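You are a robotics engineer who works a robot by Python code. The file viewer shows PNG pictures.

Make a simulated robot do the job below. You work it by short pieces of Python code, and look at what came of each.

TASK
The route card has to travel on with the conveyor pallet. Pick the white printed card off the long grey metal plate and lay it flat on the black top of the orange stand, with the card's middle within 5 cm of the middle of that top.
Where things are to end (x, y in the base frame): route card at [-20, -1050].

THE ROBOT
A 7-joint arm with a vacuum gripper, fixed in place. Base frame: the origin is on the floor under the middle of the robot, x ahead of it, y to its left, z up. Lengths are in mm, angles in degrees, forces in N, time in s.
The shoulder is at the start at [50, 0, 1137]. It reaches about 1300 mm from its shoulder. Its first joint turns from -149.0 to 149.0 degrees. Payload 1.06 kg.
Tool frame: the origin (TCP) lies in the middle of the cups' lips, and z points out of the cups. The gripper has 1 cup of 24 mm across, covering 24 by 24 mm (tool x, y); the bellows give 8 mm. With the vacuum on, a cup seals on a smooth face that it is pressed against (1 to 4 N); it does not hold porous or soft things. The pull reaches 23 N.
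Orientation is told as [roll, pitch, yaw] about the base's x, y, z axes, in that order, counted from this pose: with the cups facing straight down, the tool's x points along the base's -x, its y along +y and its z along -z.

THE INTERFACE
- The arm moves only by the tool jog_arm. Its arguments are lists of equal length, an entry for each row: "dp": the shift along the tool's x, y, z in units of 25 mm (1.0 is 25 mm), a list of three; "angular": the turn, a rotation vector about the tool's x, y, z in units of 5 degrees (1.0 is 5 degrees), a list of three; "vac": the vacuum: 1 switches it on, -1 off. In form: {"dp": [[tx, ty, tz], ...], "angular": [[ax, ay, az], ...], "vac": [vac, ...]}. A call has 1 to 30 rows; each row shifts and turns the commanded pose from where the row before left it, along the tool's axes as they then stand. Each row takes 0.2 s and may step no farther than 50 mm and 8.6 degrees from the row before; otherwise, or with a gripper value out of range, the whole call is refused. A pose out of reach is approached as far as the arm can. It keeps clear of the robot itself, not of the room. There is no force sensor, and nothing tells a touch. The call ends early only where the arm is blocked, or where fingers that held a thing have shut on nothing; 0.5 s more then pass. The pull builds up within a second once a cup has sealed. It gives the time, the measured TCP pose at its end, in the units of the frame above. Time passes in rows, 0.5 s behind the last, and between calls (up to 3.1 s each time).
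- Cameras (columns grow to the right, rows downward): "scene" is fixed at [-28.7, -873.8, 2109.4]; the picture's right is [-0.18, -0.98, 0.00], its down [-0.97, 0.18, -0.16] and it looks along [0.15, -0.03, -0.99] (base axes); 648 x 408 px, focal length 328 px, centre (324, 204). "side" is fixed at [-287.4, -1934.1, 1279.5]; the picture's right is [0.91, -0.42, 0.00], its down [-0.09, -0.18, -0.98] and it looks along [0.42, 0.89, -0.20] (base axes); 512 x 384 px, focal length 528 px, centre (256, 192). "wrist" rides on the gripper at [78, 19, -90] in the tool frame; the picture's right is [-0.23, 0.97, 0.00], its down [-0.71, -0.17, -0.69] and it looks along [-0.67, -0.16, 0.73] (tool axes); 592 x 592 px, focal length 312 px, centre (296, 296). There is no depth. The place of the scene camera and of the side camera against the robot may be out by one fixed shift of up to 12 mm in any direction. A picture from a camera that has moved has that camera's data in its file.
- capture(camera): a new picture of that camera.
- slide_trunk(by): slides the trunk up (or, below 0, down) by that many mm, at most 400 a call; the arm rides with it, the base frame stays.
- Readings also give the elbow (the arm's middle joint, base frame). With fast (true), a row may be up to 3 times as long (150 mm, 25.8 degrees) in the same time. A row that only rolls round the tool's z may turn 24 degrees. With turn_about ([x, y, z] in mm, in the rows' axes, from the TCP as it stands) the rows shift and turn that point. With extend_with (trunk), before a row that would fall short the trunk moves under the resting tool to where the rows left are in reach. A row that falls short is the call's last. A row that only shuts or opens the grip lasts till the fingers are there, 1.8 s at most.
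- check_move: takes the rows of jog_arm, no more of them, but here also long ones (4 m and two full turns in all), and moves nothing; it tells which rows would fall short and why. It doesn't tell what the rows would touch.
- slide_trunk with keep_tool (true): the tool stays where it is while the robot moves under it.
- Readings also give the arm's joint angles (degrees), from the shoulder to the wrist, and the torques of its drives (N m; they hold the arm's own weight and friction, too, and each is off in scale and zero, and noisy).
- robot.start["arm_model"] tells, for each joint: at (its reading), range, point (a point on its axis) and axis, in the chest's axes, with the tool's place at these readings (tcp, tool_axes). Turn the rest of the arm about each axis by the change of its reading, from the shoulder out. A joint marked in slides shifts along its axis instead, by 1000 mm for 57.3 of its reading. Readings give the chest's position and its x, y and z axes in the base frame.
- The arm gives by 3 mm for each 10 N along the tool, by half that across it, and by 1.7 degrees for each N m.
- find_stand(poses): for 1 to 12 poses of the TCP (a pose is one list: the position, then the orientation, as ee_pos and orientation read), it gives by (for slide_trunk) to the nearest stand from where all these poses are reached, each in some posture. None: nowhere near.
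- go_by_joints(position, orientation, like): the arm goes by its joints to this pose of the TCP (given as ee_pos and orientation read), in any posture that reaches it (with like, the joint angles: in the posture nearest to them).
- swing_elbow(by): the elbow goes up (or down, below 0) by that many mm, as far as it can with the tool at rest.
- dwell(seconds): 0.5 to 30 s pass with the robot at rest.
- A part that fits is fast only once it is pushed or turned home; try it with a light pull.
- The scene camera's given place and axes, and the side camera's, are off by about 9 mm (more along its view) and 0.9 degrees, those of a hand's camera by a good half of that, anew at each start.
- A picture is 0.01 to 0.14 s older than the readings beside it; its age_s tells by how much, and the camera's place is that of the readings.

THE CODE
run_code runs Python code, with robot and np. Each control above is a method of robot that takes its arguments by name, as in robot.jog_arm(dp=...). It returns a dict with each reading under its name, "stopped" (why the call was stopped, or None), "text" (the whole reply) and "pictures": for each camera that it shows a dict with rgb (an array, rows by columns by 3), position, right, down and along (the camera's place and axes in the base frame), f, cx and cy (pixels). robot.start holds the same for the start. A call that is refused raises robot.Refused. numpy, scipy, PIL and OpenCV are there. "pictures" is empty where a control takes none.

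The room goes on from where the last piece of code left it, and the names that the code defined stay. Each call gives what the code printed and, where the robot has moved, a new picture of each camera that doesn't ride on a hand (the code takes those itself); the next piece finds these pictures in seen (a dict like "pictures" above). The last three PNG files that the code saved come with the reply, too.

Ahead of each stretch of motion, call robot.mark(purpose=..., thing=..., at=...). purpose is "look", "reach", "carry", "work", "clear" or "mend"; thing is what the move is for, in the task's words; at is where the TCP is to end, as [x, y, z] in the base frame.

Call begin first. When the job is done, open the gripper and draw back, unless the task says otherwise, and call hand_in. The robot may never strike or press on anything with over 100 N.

Request:
begin()

```text
The code runs in /workdir/runs/start0.
t: 0.0
ee_pos: [263.4, -625.1, 1235.1]
orientation: [0.0, -0.1, 0.0]
joint angles: [71.2, 113.8, 6.9, 6.9, 0.0, -113.8, -71.2]
joint torques: [-1.38, 15.57, 17.4, 11.54, 0.08, 0.21, 0.21]
elbow: [235.8, -537.4, 1388.3]
trunk travel left (down, up): [-632.0, 78.0]
chest position: [-0.5, -0.2, 1136.3]
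chest axes: [[1.0, 0.0004, 0.0], [-0.0004, 1.0, 0.0001], [0.0, -0.0001, 1.0]]
at 0 s; pictures: scene, side
```

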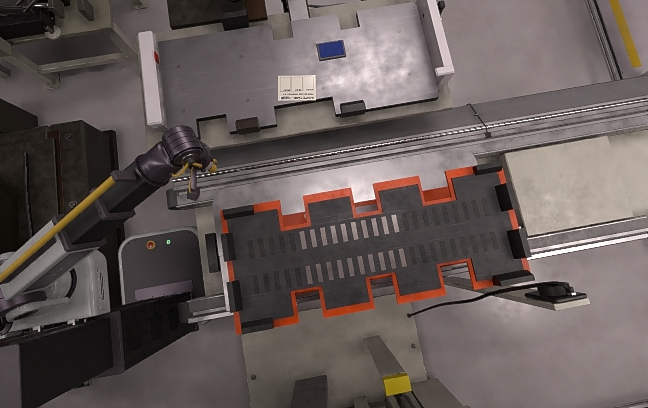

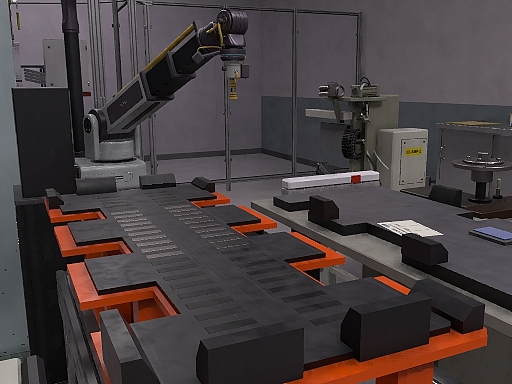

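```python
from PIL import Image
import json
s=robot.start
print(s.keys())
print(s['text'])
print(s['arm_model'])
P=s['pictures']
for k,p in P.items():
    print(k,{a:b for a,b in p.items() if a!='rgb'})
def up(p,box,f,name):
    im=Image.fromarray(p['rgb']).crop(box)
    im=im.resize((im.width*f,im.height*f),Image.BICUBIC); im.save(name)
up(P['scene'],(120,0,560,350),3,'a.png')
up(P['side'],(0,0,512,384),3,'b.png')
w=robot.capture(camera='wrist')
print(w['text'])
w0=w['pictures']['wrist']
print({a:b for a,b in w0.items() if a!='rgb'})
up(w0,(0,0,592,592),2,'c.png')
```

```text
dict_keys(['stopped', 'text', 't', 'ee_pos', 'orientation', 'joint angles', 'joint torques', 'elbow', 'trunk travel left (down, up)', 'chest position', 'chest axes', 'pictures', 'arm_model'])
t: 0.0
ee_pos: [263.4, -625.1, 1235.1]
orientation: [0.0, -0.1, 0.0]
joint angles: [71.2, 113.8, 6.9, 6.9, 0.0, -113.8, -71.2]
joint torques: [-1.38, 15.57, 17.4, 11.54, 0.08, 0.21, 0.21]
elbow: [235.8, -537.4, 1388.3]
trunk travel left (down, up): [-632.0, 78.0]
chest position: [-0.5, -0.2, 1136.3]
chest axes: [[1.0, 0.0004, 0.0], [-0.0004, 1.0, 0.0001], [0.0, -0.0001, 1.0]]
{'at': [71.22, 113.8, 6.94, 6.94, 0.0, -113.8, -71.25], 'range': [[-147.0, 147.0], [38.0, 138.0], [0.0, 18.0], [0.0, 18.0], [-164.0, 164.0], [-115.0, 115.0], [-172.0, 172.0]], 'point': [[50.0, 0.1, -129.9], [50.0, 0.1, 0.1], [191.7, -416.7, 194.2], [233.3, -539.0, 251.2], [233.3, -539.0, 251.2], [262.7, -625.6, 291.6], [262.7, -625.6, 226.6]], 'axis': [[0.0, -0.0001, -1.0], [-0.9468, -0.3219, 0.0], [0.2945, -0.8662, 0.4036], [0.2945, -0.8662, 0.4036], [0.2945, -0.8662, 0.4036], [-0.9468, -0.3218, 0.0001], [-0.0001, -0.0001, -1.0]], 'slides': [False, False, True, True, False, False, False], 'tcp': [262.7, -625.6, 98.6], 'tool_axes': [[-1.0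, -0.0004, 0.0001], [-0.0004, 1.0, -0.0001], [-0.0001, -0.0001, -1.0]]}
scene {'position': array([ -28.7, -873.8, 2109.4]), 'right': array([-0.1841, -0.9829,  0.    ]), 'down': array([-0.9709,  0.1818, -0.1562]), 'along': array([ 0.1535, -0.0287, -0.9877]), 'f': 327.9, 'cx': 324.0, 'cy': 204.0, 'age_s': 0.051}
wrist {'position': array([ 186.5, -607. , 1326.4]), 'right': array([2.341e-01, 9.722e-01, 9.000e-04]), 'down': array([ 0.7086, -0.1713,  0.6845]), 'along': array([ 0.6656, -0.1597, -0.729 ]), 'f': 312.1, 'cx': 296.0, 'cy': 296.0, 'age_s': 0.037}
side {'position': array([ -287.4, -1934.1,  1279.5]), 'right': array([ 0.9053, -0.4247,  0.    ]), 'down': array([-0.0853, -0.1818, -0.9796]), 'along': array([ 0.416 ,  0.8869, -0.2008]), 'f': 527.5, 'cx': 256.0, 'cy': 192.0, 'age_s': 0.036}
taken
{'position': array([ 186.5, -607. , 1326.4]), 'right': array([2.341e-01, 9.722e-01, 9.000e-04]), 'down': array([ 0.7086, -0.1713,  0.6845]), 'along': array([ 0.6656, -0.1597, -0.729 ]), 'f': 312.1, 'cx': 296.0, 'cy': 296.0, 'age_s': 0.037}
at 0 s; pictures: a.png, b.png, c.png
```

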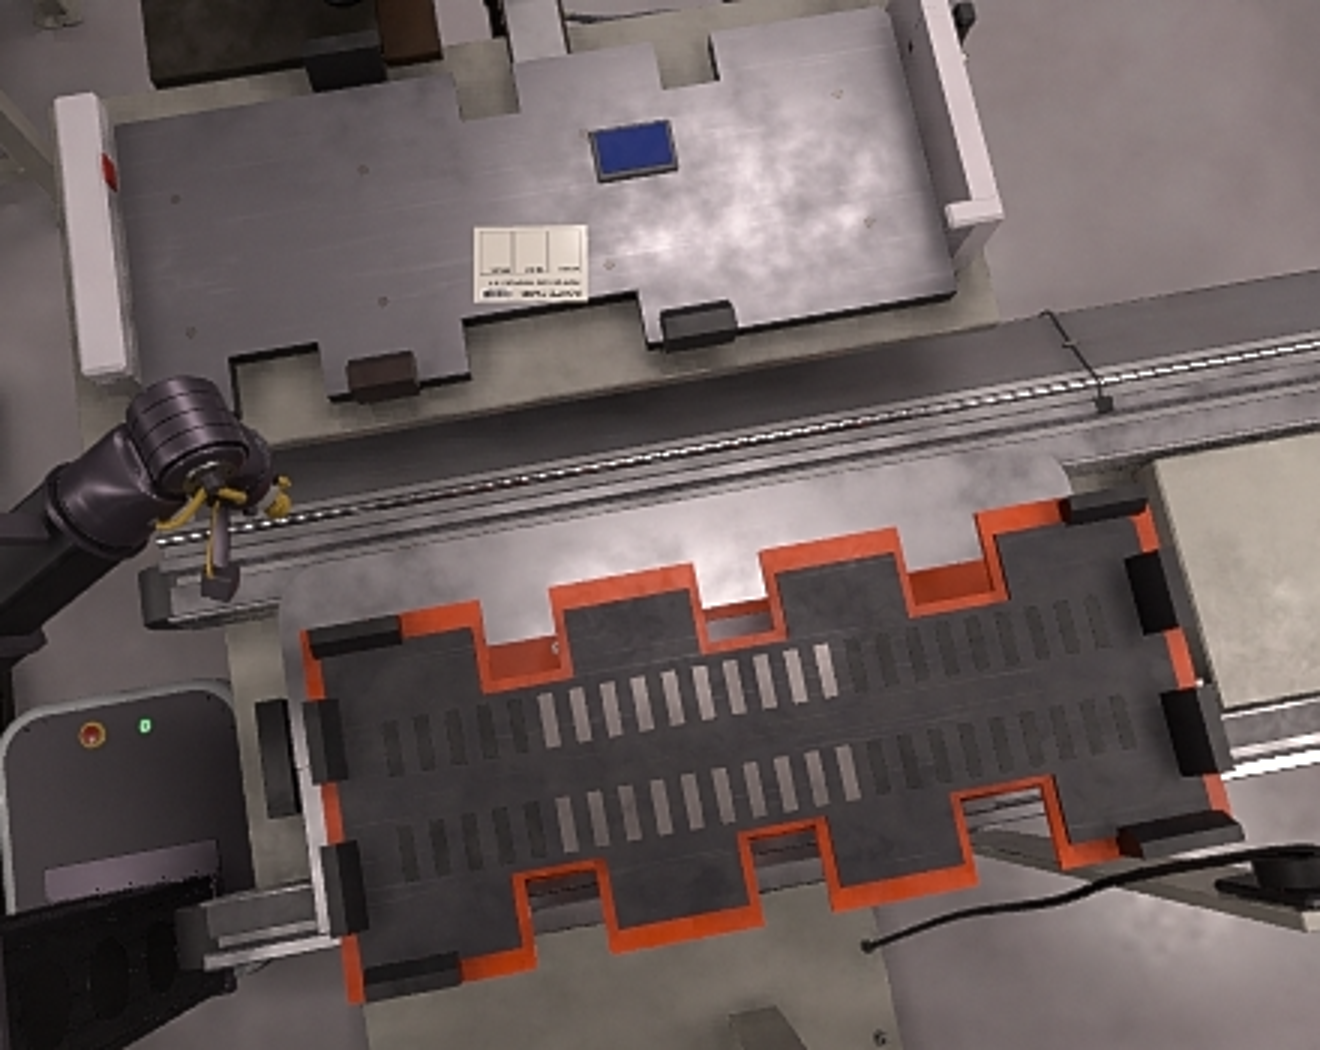

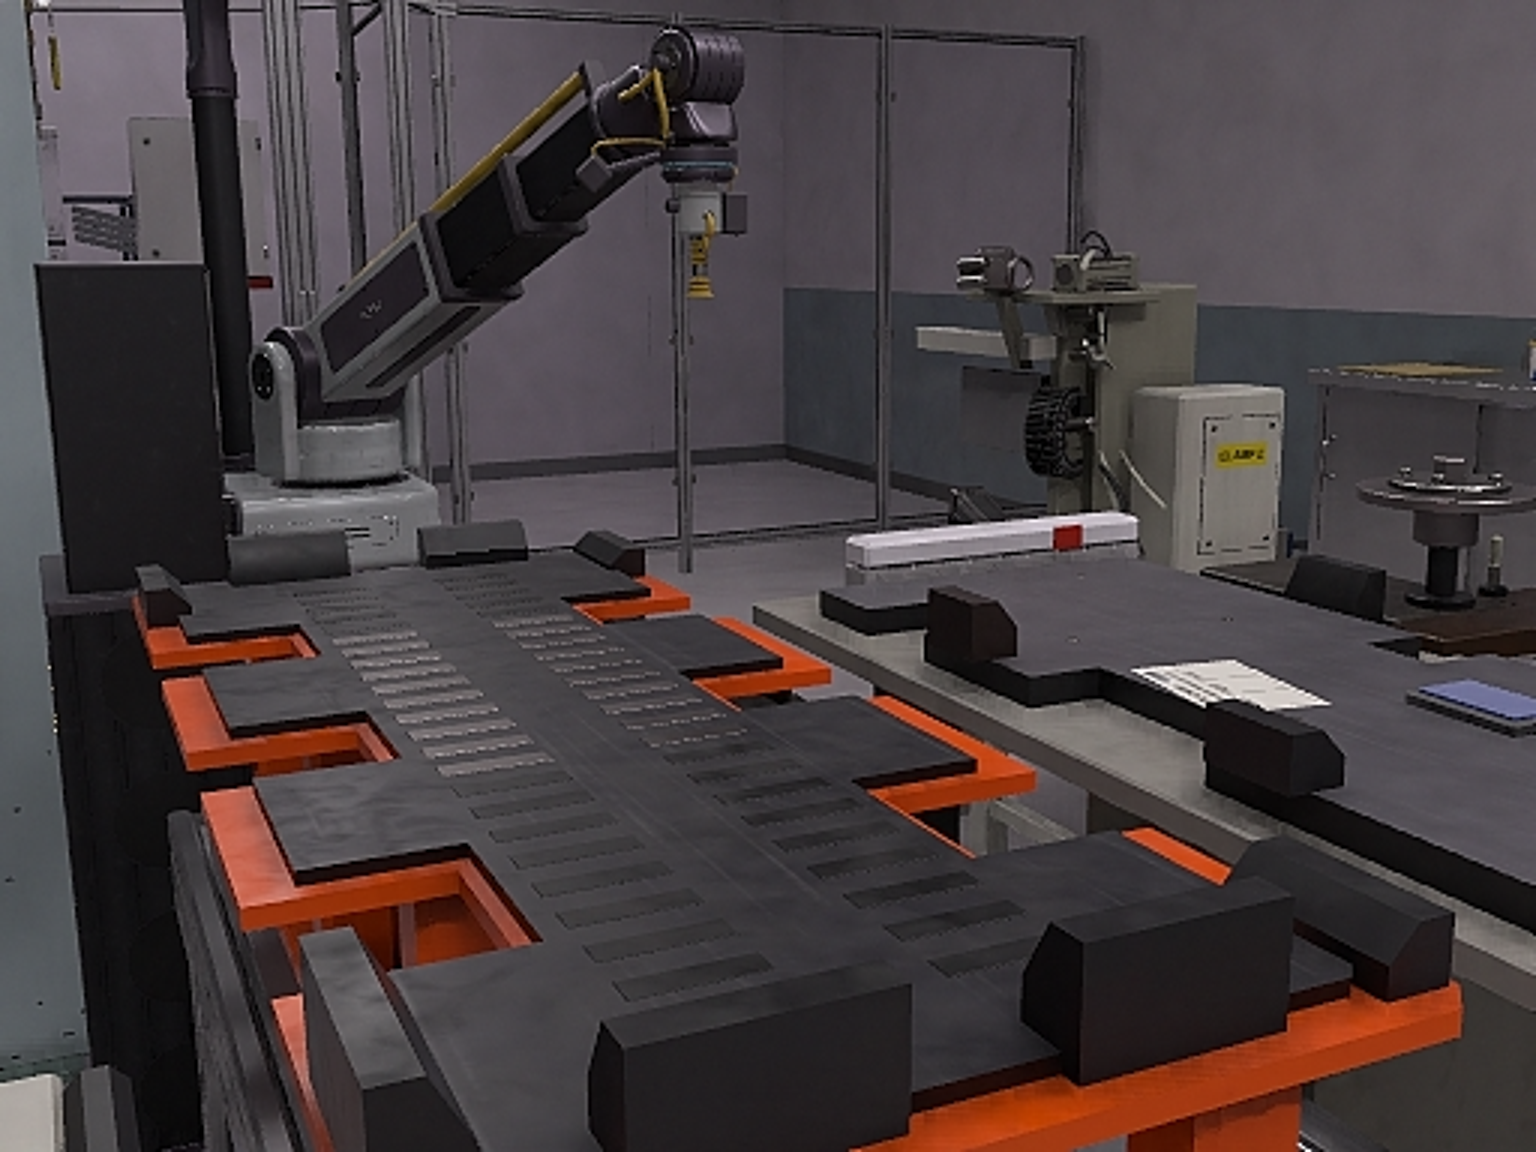

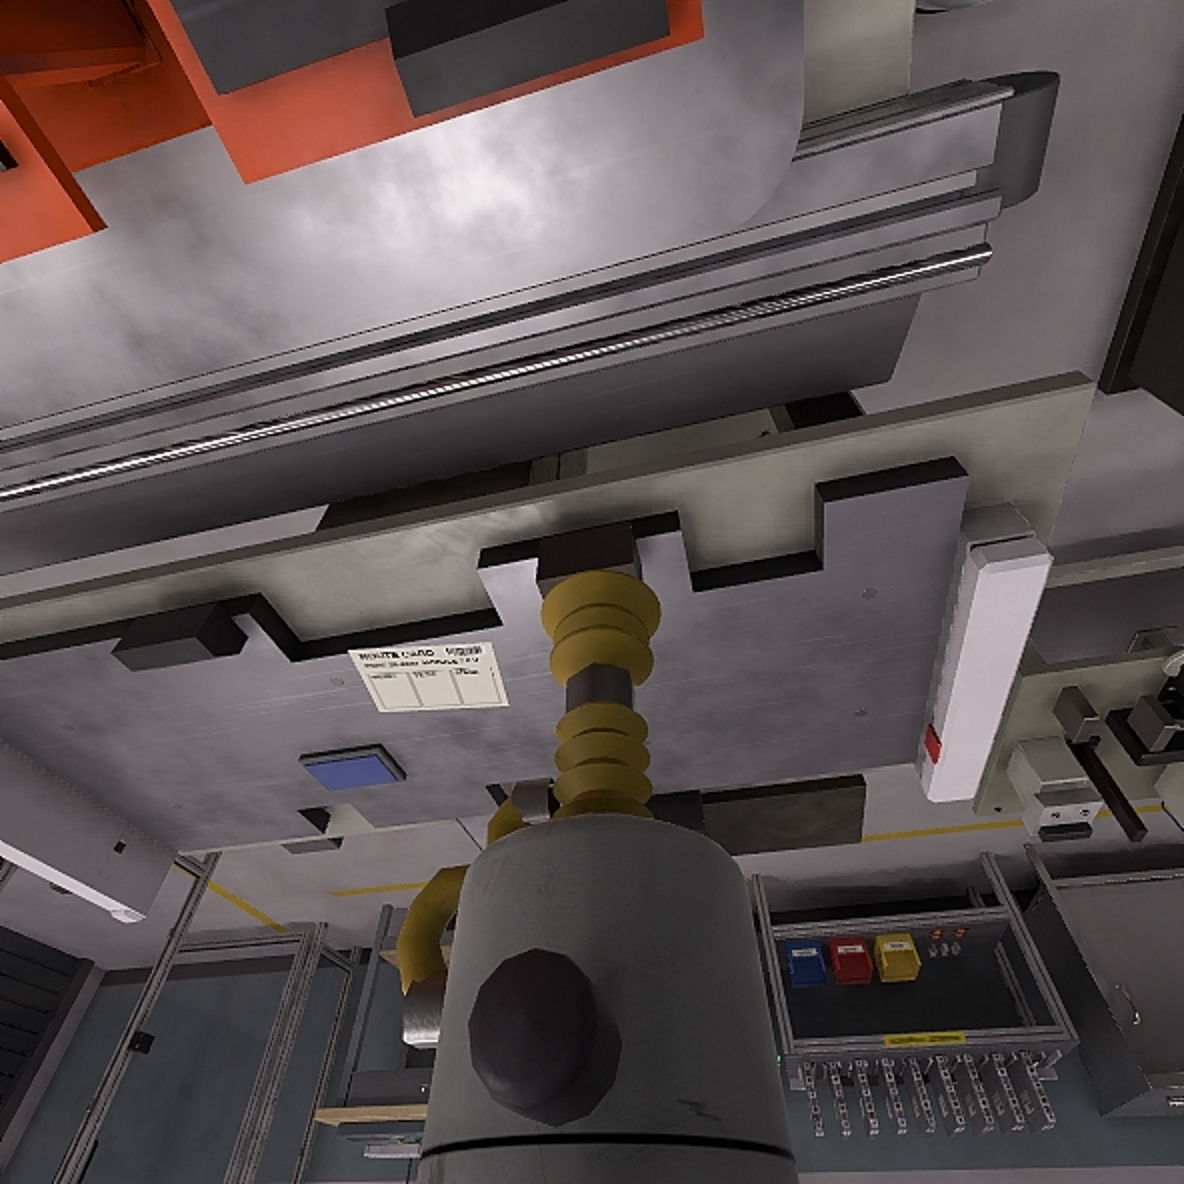

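```python
def avg(cam,n=6):
    ps=[robot.capture(camera=cam)['pictures'][cam] for i in range(n)]
    p=dict(ps[-1]); p['rgb']=np.mean([q['rgb'] for q in ps],0).round().astype(np.uint8); return p
S0=avg('scene');D0=avg('side');W0=avg('wrist')
up(S0,(265,60,335,120),16,'a.png')
up(D0,(365,205,455,250),14,'b.png')
up(W0,(160,305,270,370),12,'c.png')
print(robot.capture(camera='side'))
```

```text
{'stopped': None, 'text': 'taken', 'taken': '', 'pictures': {'side': {'position': array([ -287.4, -1934.1,  1279.5]), 'right': array([ 0.9053, -0.4247,  0.    ]), 'down': array([-0.0853, -0.1818, -0.9796]), 'along': array([ 0.416 ,  0.8869, -0.2008]), 'f': 527.5, 'cx': 256.0, 'cy': 192.0, 'age_s': 0.036, 'rgb': array([[[127, 130, 136],
        [125, 128, 134],
        [118, 122, 126],
        ...,
        [ 93,  87,  93],
        [ 94,  87,  94],
        [ 95,  89,  95]],

       [[117, 120, 126],
        [118, 122, 126],
        [118, 122, 127],
        ...,
        [ 94,  88,  94],
        [ 94,  88,  94],
        [ 95,  90,  95]],

       [[118, 122, 127],
        [119, 124, 128],
        [118, 123, 127],
        ...,
        [ 96,  90,  95],
        [ 96,  90,  95],
        [ 96,  91,  96]],

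       ...,

       [[173, 167, 161],
        [173, 167, 161],
        [174, 168, 162],
        ...,
        [ 57,  53,  50],
        [ 55,  51,  48],
        [ 57,  52,  50]],

       [[173, 167, 162],
        [174, 168, 163],
        [174, 168, 162],
        ...,
        [ 56,  52,  50],
        [ 57,  53,  51],
        [ 56,  53,  51]],

       [[175, 168, 164],
        [174, 169, 164],
        [174, 169, 163],
        ...,
        [ 56,  52,  50],
        [ 56,  53,  51],
        [ 56,  53,  51]]], shape=(384, 512, 3), dtype=uint8)}}}
at 0 s; pictures: a.png, b.png, c.png
```

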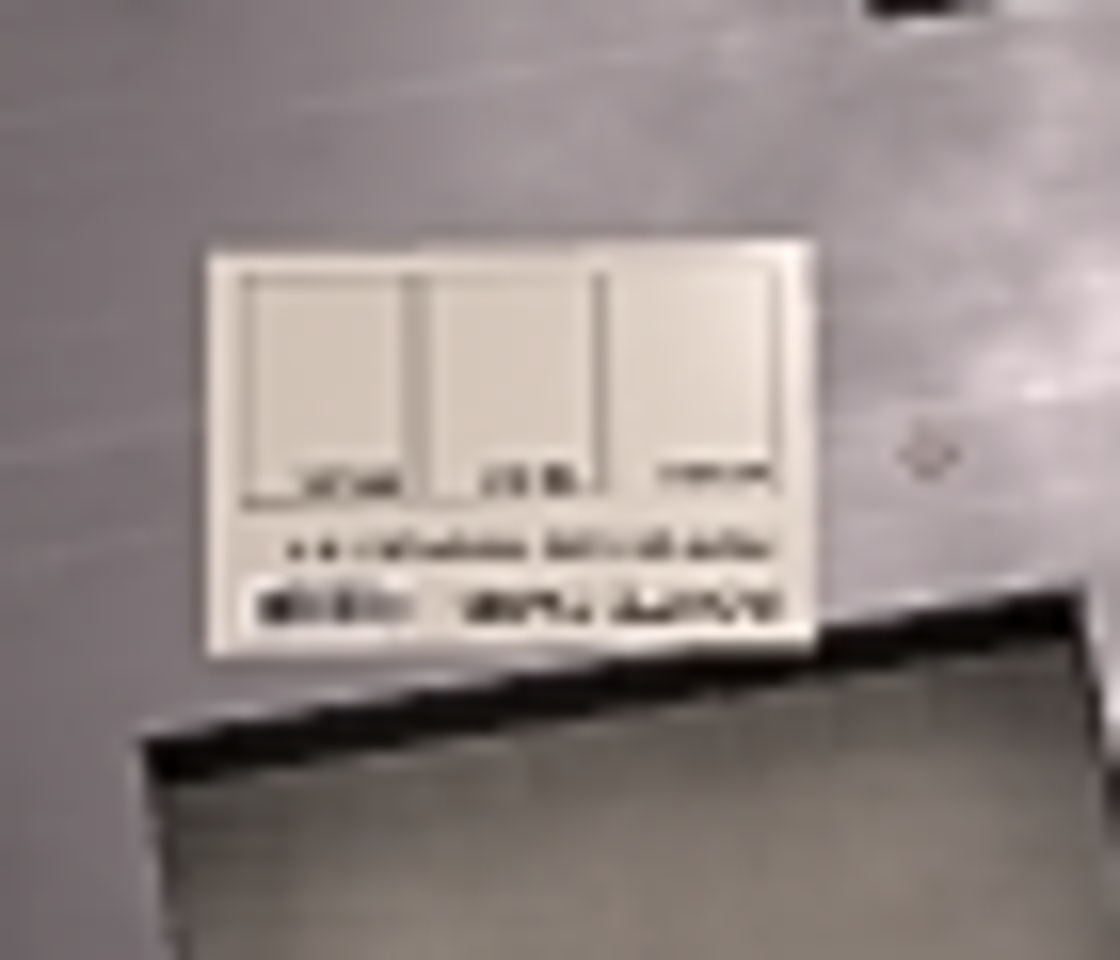

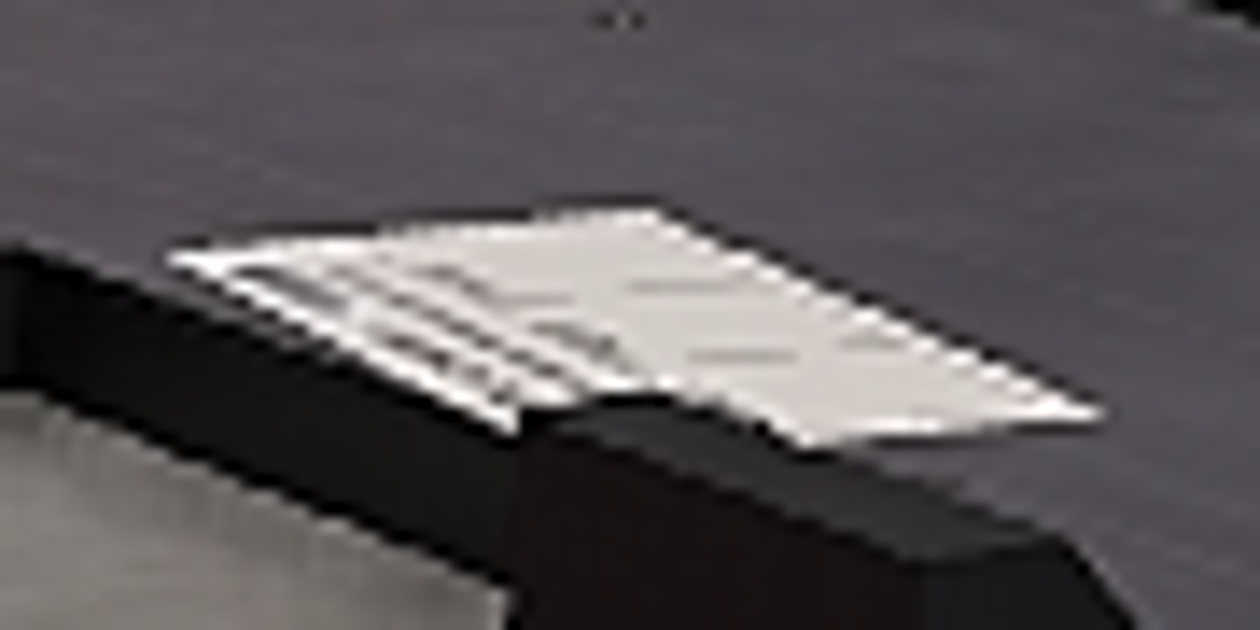

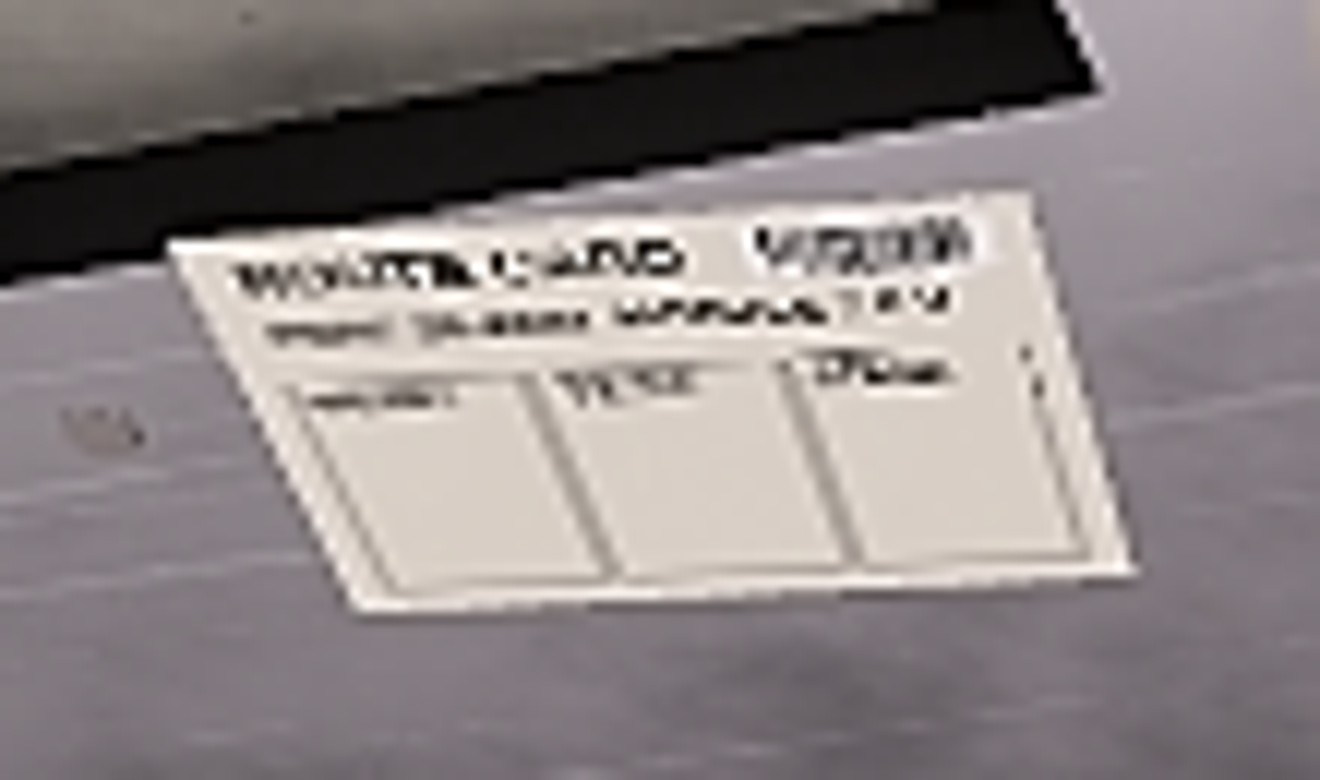

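```python
def ray(p,uv):
    d=p['along']+p['right']*(uv[0]-p['cx'])/p['f']+p['down']*(uv[1]-p['cy'])/p['f']
    return np.array(p['position'],float),d/np.linalg.norm(d)
def proj(p,X):
    v=np.array(X,float)-p['position']; z=v@p['along']
    return np.array([p['cx']+p['f']*(v@p['right'])/z,p['cy']+p['f']*(v@p['down'])/z])
def tri(obs):
    A=np.zeros((3,3));b=np.zeros(3);rs=[]
    for p,uv in obs:
        o,d=ray(p,uv);M=np.eye(3)-np.outer(d,d);A+=M;b+=M@o;rs.append((M,o))
    X=np.linalg.solve(A,b)
    return X.round(1),[round(float(np.linalg.norm(M@(X-o))),1) for M,o in rs]
def onz(p,uv,z):
    o,d=ray(p,uv);return (o+d*(z-o[2])/d[2]).round(1)
cs=lambda u,v:(265+u/16,60+v/16)
cd=lambda u,v:(365+u/14,205+v/14)
cw=lambda u,v:(160+u/12,305+v/12)
s3=lambda u,v:(120+u/3,v/3)
d3=lambda u,v:(u/3,v/3)
w2=lambda u,v:(u/2,v/2)
pts={'A':dict(s=cs(208,657),d=cd(160,257),w=cw(1028,190)),
'B':dict(s=cs(208,252),d=cd(648,205),w=cw(1138,573)),
'C':dict(s=cs(817,238),d=cd(1115,413),w=cw(355,614)),
'D':dict(s=cs(820,650),w=cw(165,241)),
'notch':dict(s=cs(142,738),d=cd(15,245),w=cw(1102,92)),
'o1':dict(s=s3(479,601),d=d3(689,598),w=w2(246,183)),
'k1':dict(s=s3(472,628),d=d3(650,589),w=w2(220,94)),
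'o2':dict(s=s3(551,589),d=d3(730,618),w=w2(105,229)),
'o3':dict(s=s3(692,564),d=d3(831,668)),
'k3':dict(s=s3(687,590),d=d3(782,659)),
'o5':dict(s=s3(896,528),d=d3(1036,771)),
'k5':dict(s=s3(891,553),d=d3(976,760)),
'k6':dict(s=s3(841,888),d=d3(293,873)),
'o6':dict(s=s3(834,910),d=d3(241,910)),
'k7':dict(s=s3(619,931),d=d3(202,668)),
'k8':dict(s=s3(750,905),d=d3(229,729)),
}
C={'s':S0,'d':D0,'w':W0}
for k,o in pts.items():
    print(k,tri([(C[c],uv) for c,uv in o.items()]), [ (a+b,tri([(C[a],o[a]),(C[b],o[b])])[0]) for a,b in ('sd','sw','dw') if a in o and b in o and len(o)==3])
print(proj(S0,s['ee_pos']),proj(D0,s['ee_pos']),proj(W0,s['ee_pos']))
up(S0,(190,145,235,190),20,'a.png')
up(D0,(215,55,260,110),18,'b.png')
up(S0,(210,150,545,345),4,'c.png')
```

```text
A (array([ 600.3, -809.2,  907.9]), [8.6, 3.5, 7.5]) [('sd', array([ 597.9, -809.4,  904.5])), ('sw', array([ 585.8, -804.7,  927. ])), ('dw', array([ 606.5, -809.8,  907.9]))]
B (array([ 705. , -826.2,  909.1]), [8.3, 4.5, 5.4]) [('sd', array([ 702.7, -827.4,  907.1])), ('sw', array([ 690.6, -821.9,  923.3])), ('dw', array([ 711.7, -826.5,  909.1]))]
C (array([ 683.6, -973.9,  907. ]), [9.4, 4.2, 7.0]) [('sd', array([ 679. , -976.7,  906.2])), ('sw', array([ 673.9, -968.5,  916.4])), ('dw', array([ 691. , -973.4,  907.5]))]
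D (array([ 568.5, -949.4,  918.7]), [8.7, 8.7]) []
notch (array([ 581.4, -789.7,  908. ]), [7.6, 3.0, 7.2]) [('sd', array([ 579.1, -789.7,  904.6])), ('sw', array([ 568.1, -786. ,  926.7])), ('dw', array([ 586.8, -790.1,  907.9]))]
o1 (array([ 193.7, -762.4, 1003.2]), [10.4, 2.9, 13.2]) [('sd', array([ 187.6, -760.2, 1001.3])), ('sw', array([ 194.4, -762. , 1008.2])), ('dw', array([ 198.6, -764.2, 1003.6]))]
k1 (array([ 164. , -750.8, 1010.3]), [11.3, 2.5, 13.8]) [('sd', array([ 157.6, -748.4, 1009.3])), ('sw', array([ 165.1, -751. , 1011.6])), ('dw', array([ 169.2, -752.9, 1010.9]))]
o2 (array([ 194.3, -841.9, 1000.7]), [11.4, 1.9, 12.7]) [('sd', array([ 186.7, -843.9, 1002.1])), ('sw', array([ 195.7, -844. ,  995.1])), ('dw', array([ 200.8, -838.6, 1002.4]))]
o3 (array([  187.1, -1009.2,  1001.5]), [6.1, 6.1]) []
k3 (array([ 156.8, -996.5, 1008.4]), [5.6, 5.6]) []
o5 (array([  186.1, -1250.8,  1001.4]), [7.2, 7.2]) []
k5 (array([  157.2, -1236.1,  1007.5]), [7.0, 7.0]) []
k6 (array([ -194.3, -1106.7,   957.6]), [15.1, 15.1]) []
o6 (array([ -220.3, -1096.9,   937.8]), [14.6, 14.6]) []
k7 (array([-198.3, -849.5, 1008.2]), [2.9, 2.9]) []
k8 (array([-198.1, -994.1, 1006.1]), [2.9, 2.9]) []
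[215.49766635 166.95465009] [234.39736949 100.95435685] [296.83643783 283.31506968]
at 0 s; pictures: a.png, b.png, c.png
```

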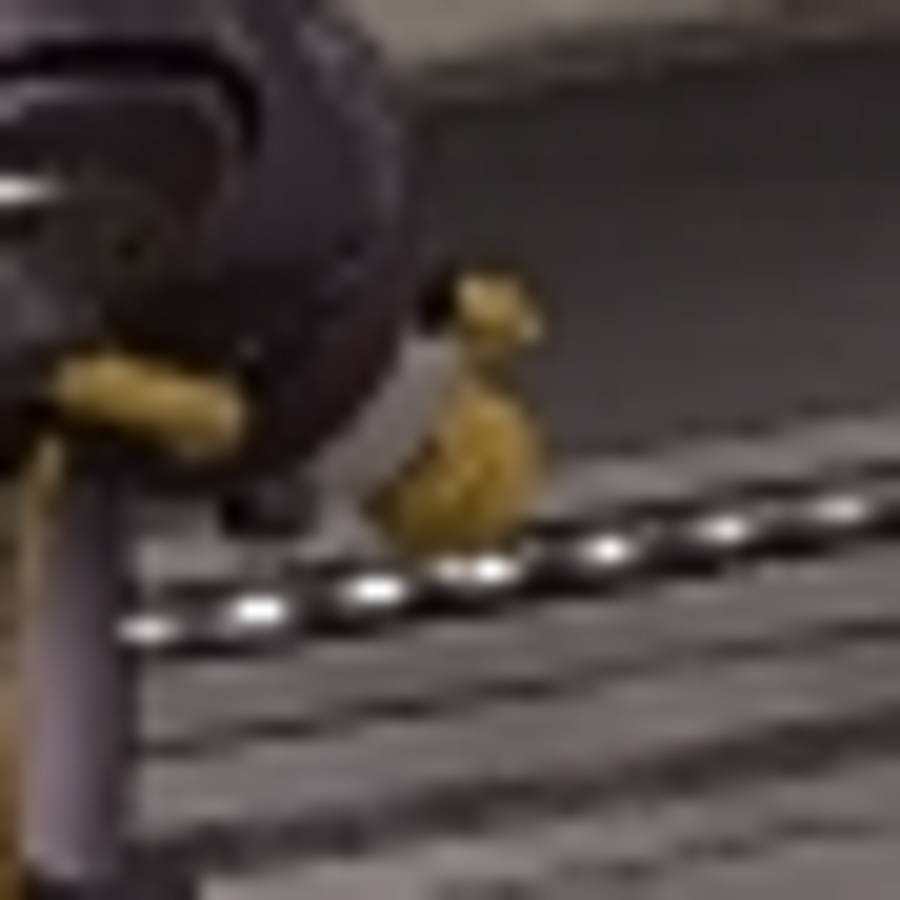

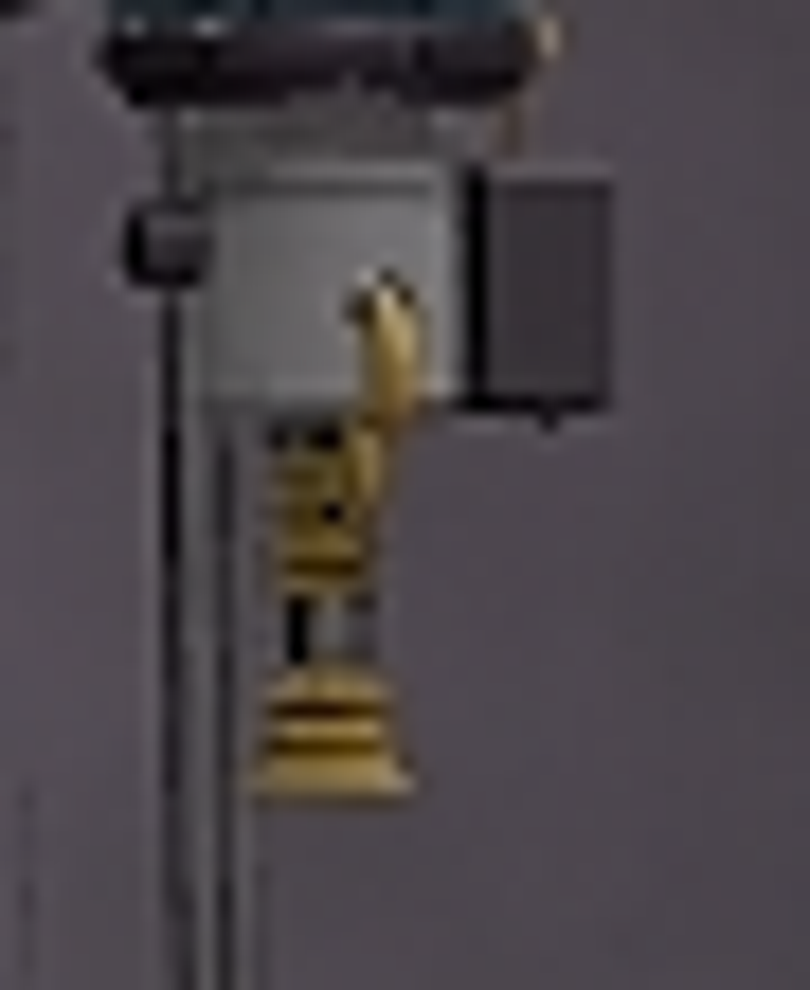

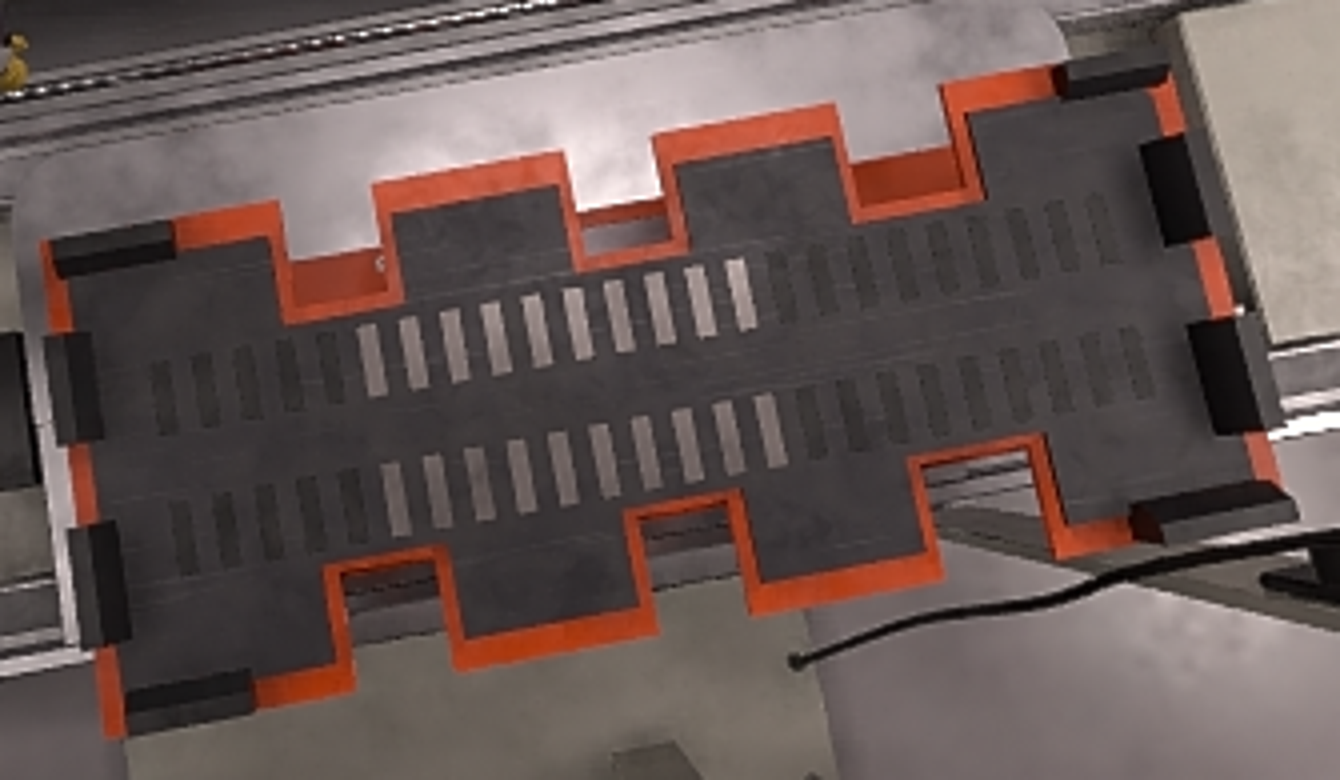

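```python
s4=lambda u,v:(210+u/4,150+v/4)
print('blocks',tri([(S0,s4(47,336)),(D0,d3(521,520))]),tri([(S0,s4(58,444)),(D0,d3(421,526))]),tri([(S0,s4(70,528)),(D0,d3(343,531))]))
print('white bar',tri([(S0,s3(82,374)),(D0,d3(848,537))]),tri([(S0,s3(57,97)),(D0,d3(1122,511))]))
print(robot.find_stand(poses=[[642,-891,900,0,0,0],[642,-891,1100,0,0,0],[-20,-1050,1000,0,0,9],[-20,-1050,1100,0,0,9]]))
def rows(vs): return [[-v[0]/25,v[1]/25,-v[2]/25] for v in vs]
way=np.array([s['ee_pos'],[642,-891,1000],[642,-891,900],[642,-891,1090],[-20,-1050,1090],[-20,-1050,1003]])
dp=rows(np.diff(way,axis=0))
print(robot.check_move(dp=dp,angular=[[0,0,0]]*len(dp),vac=[-1]*len(dp))['text'])
import cv2
im=np.array(Image.fromarray(D0['rgb']).resize((512*4,384*4),Image.BICUBIC))
a=np.array([50,0,1136.]);b=np.array([262.7,-625.6,1428]);u=(b-a)/np.linalg.norm(b-a);n=np.array([0,0,-1.]);n-=u*(n@u);n/=np.linalg.norm(n)
for off,c in ((0,(255,0,0)),(50,(0,255,0)),(100,(0,0,255))):
    cv2.line(im,tuple(int(x) for x in proj(D0,a+n*off)*4),tuple(int(x) for x in proj(D0,b+n*off)*4),c,1)
Image.fromarray(im[:900,200:1200]).save('a.png')
```

```text
blocks (array([ 105.5, -561.2, 1041.9]), [4.3, 4.3]) (array([  16.9, -557.9, 1042.6]), [3.0, 3.0]) (array([ -50.3, -558.3, 1043.3]), [2.6, 2.6])
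white bar (array([ 570.2, -317.6,  950.6]), [4.0, 4.0]) (array([ 955. , -327.1,  954.6]), [7.0, 7.0])
{'stopped': None, 'text': 'by: None', 'by': None, 'pictures': {}}
every row is in reach
at 0 s; pictures: scene, side, a.png
```

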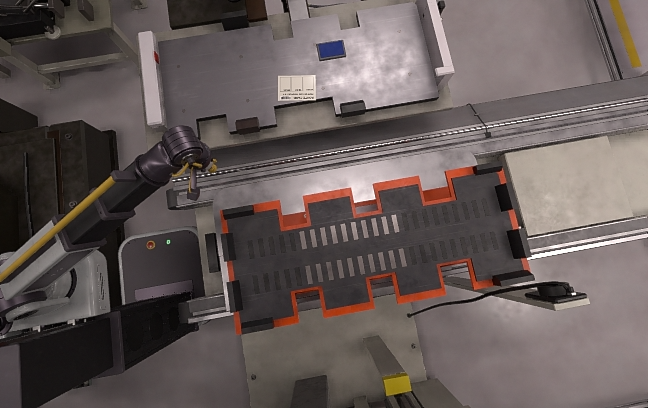

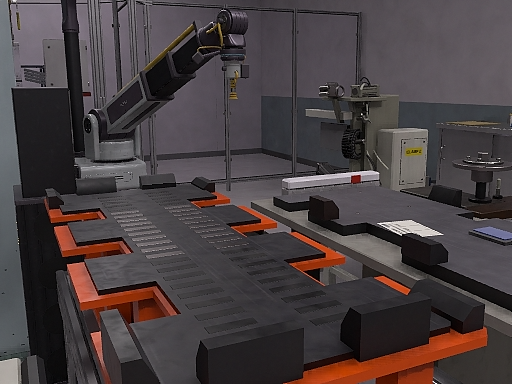

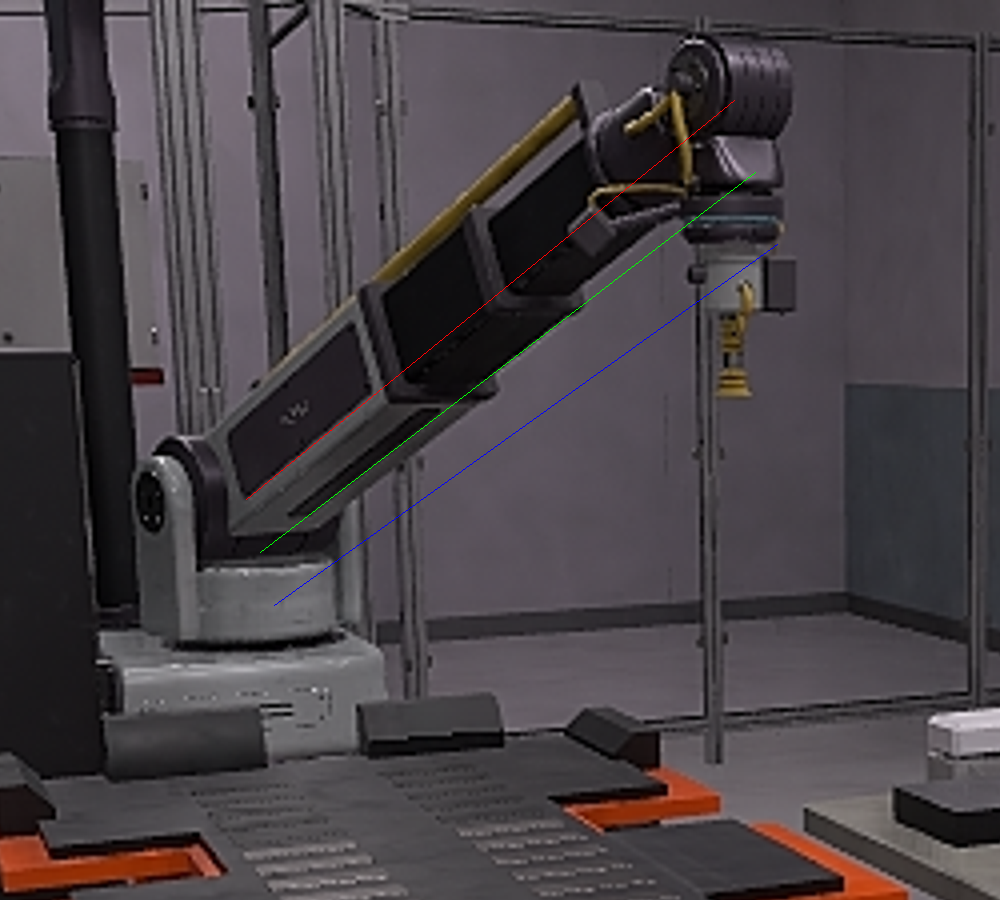

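```python
from scipy.spatial.transform import Rotation as Rot
R0=np.diag([-1.,1,-1])
def Rof(o): return Rot.from_euler('xyz',o,degrees=True).as_matrix()@R0
def bez(ctrl,n=400):
    c=np.array(ctrl,float);t=np.linspace(0,1,n)[:,None,None];q=np.repeat(c[None],n,0)
    while q.shape[1]>1:q=q[:,:-1]*(1-t)+q[:,1:]*t
    return q[:,0]
def plan(path,o0,o1,n,vac,ramp=3):
    L=np.r_[0,np.cumsum(np.linalg.norm(np.diff(path,axis=0),axis=1))]
    i=np.arange(n)+.5;v=np.minimum(1,np.minimum(i,n-i)/ramp);f=np.r_[0,np.cumsum(v)]/v.sum()
    X=np.stack([np.interp(f*L[-1],L,path[:,k]) for k in range(3)],1)
    Ra,Rb=Rof(o0),Rof(o1);rv=Rot.from_matrix(Ra.T@Rb).as_rotvec()
    dp=[];an=[]
    for k in range(n):
        R=Ra@Rot.from_rotvec(rv*f[k]).as_matrix()
        dp.append((R.T@(X[k+1]-X[k])/25).tolist());an.append((np.degrees(rv)*(f[k+1]-f[k])/5).tolist())
    return dict(dp=dp,angular=an,vac=[vac]*n)
for p in ([642,-891,900,0,0,0],[-20,-1050,1000,0,0,9],list(s['ee_pos'])+[0,0,0]): print(robot.find_stand(poses=[p])['text'])
path=bez([s['ee_pos'],[500,-790,1170],[643,-891,1080],[643,-891,965]])
m=plan(path,s['orientation'],[0,0,0],16,-1)
print(np.linalg.norm(m['dp'],axis=1)*25)
t=robot.check_move(**m)['text'];print(t)
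assert 'every row' in t
robot.mark(purpose='reach',thing='route card',at=[643,-891,905])
r=robot.jog_arm(**m);print(r['text'])
W1=avg('wrist');S1=avg('scene');D1=avg('side');r1=r
up(W1,(0,0,592,592),2,'a.png');up(D1,(360,160,460,260),10,'b.png');up(S1,(240,30,340,130),10,'c.png')
```

```text
by: None
by: None
by: 0.0
[ 7.27113181 21.81333415 36.35529891 43.6259794  43.6256897  43.62525051
 43.62454086 43.62333673 43.62114499 43.61679343 43.60722699 43.58385275
 43.52389157 36.23415979 21.77907551  7.26985724]
every row is in reach
t: 3.8
ee_pos: [642.2, -891.4, 965.1]
orientation: [0.0, -0.1, 0.0]
joint angles: [56.4, 91.1, 16.9, 16.9, 0.0, -91.1, -56.4]
joint torques: [-1.47, 27.39, 2.63, 2.93, 0.06, 0.17, 0.19]
elbow: [587.1, -807.7, 1158.0]
joints allow a turn about the tool's z of: [220.0, -110.0]
trunk travel left (down, up): [-632.0, 78.0]
chest position: [-0.5, -0.2, 1136.3]
chest axes: [[1.0, 0.0, 0.0], [0.0, 1.0, 0.0001], [0.0, -0.0001, 1.0]]
at 4 s; pictures: scene, side, a.png, b.png, c.png
```

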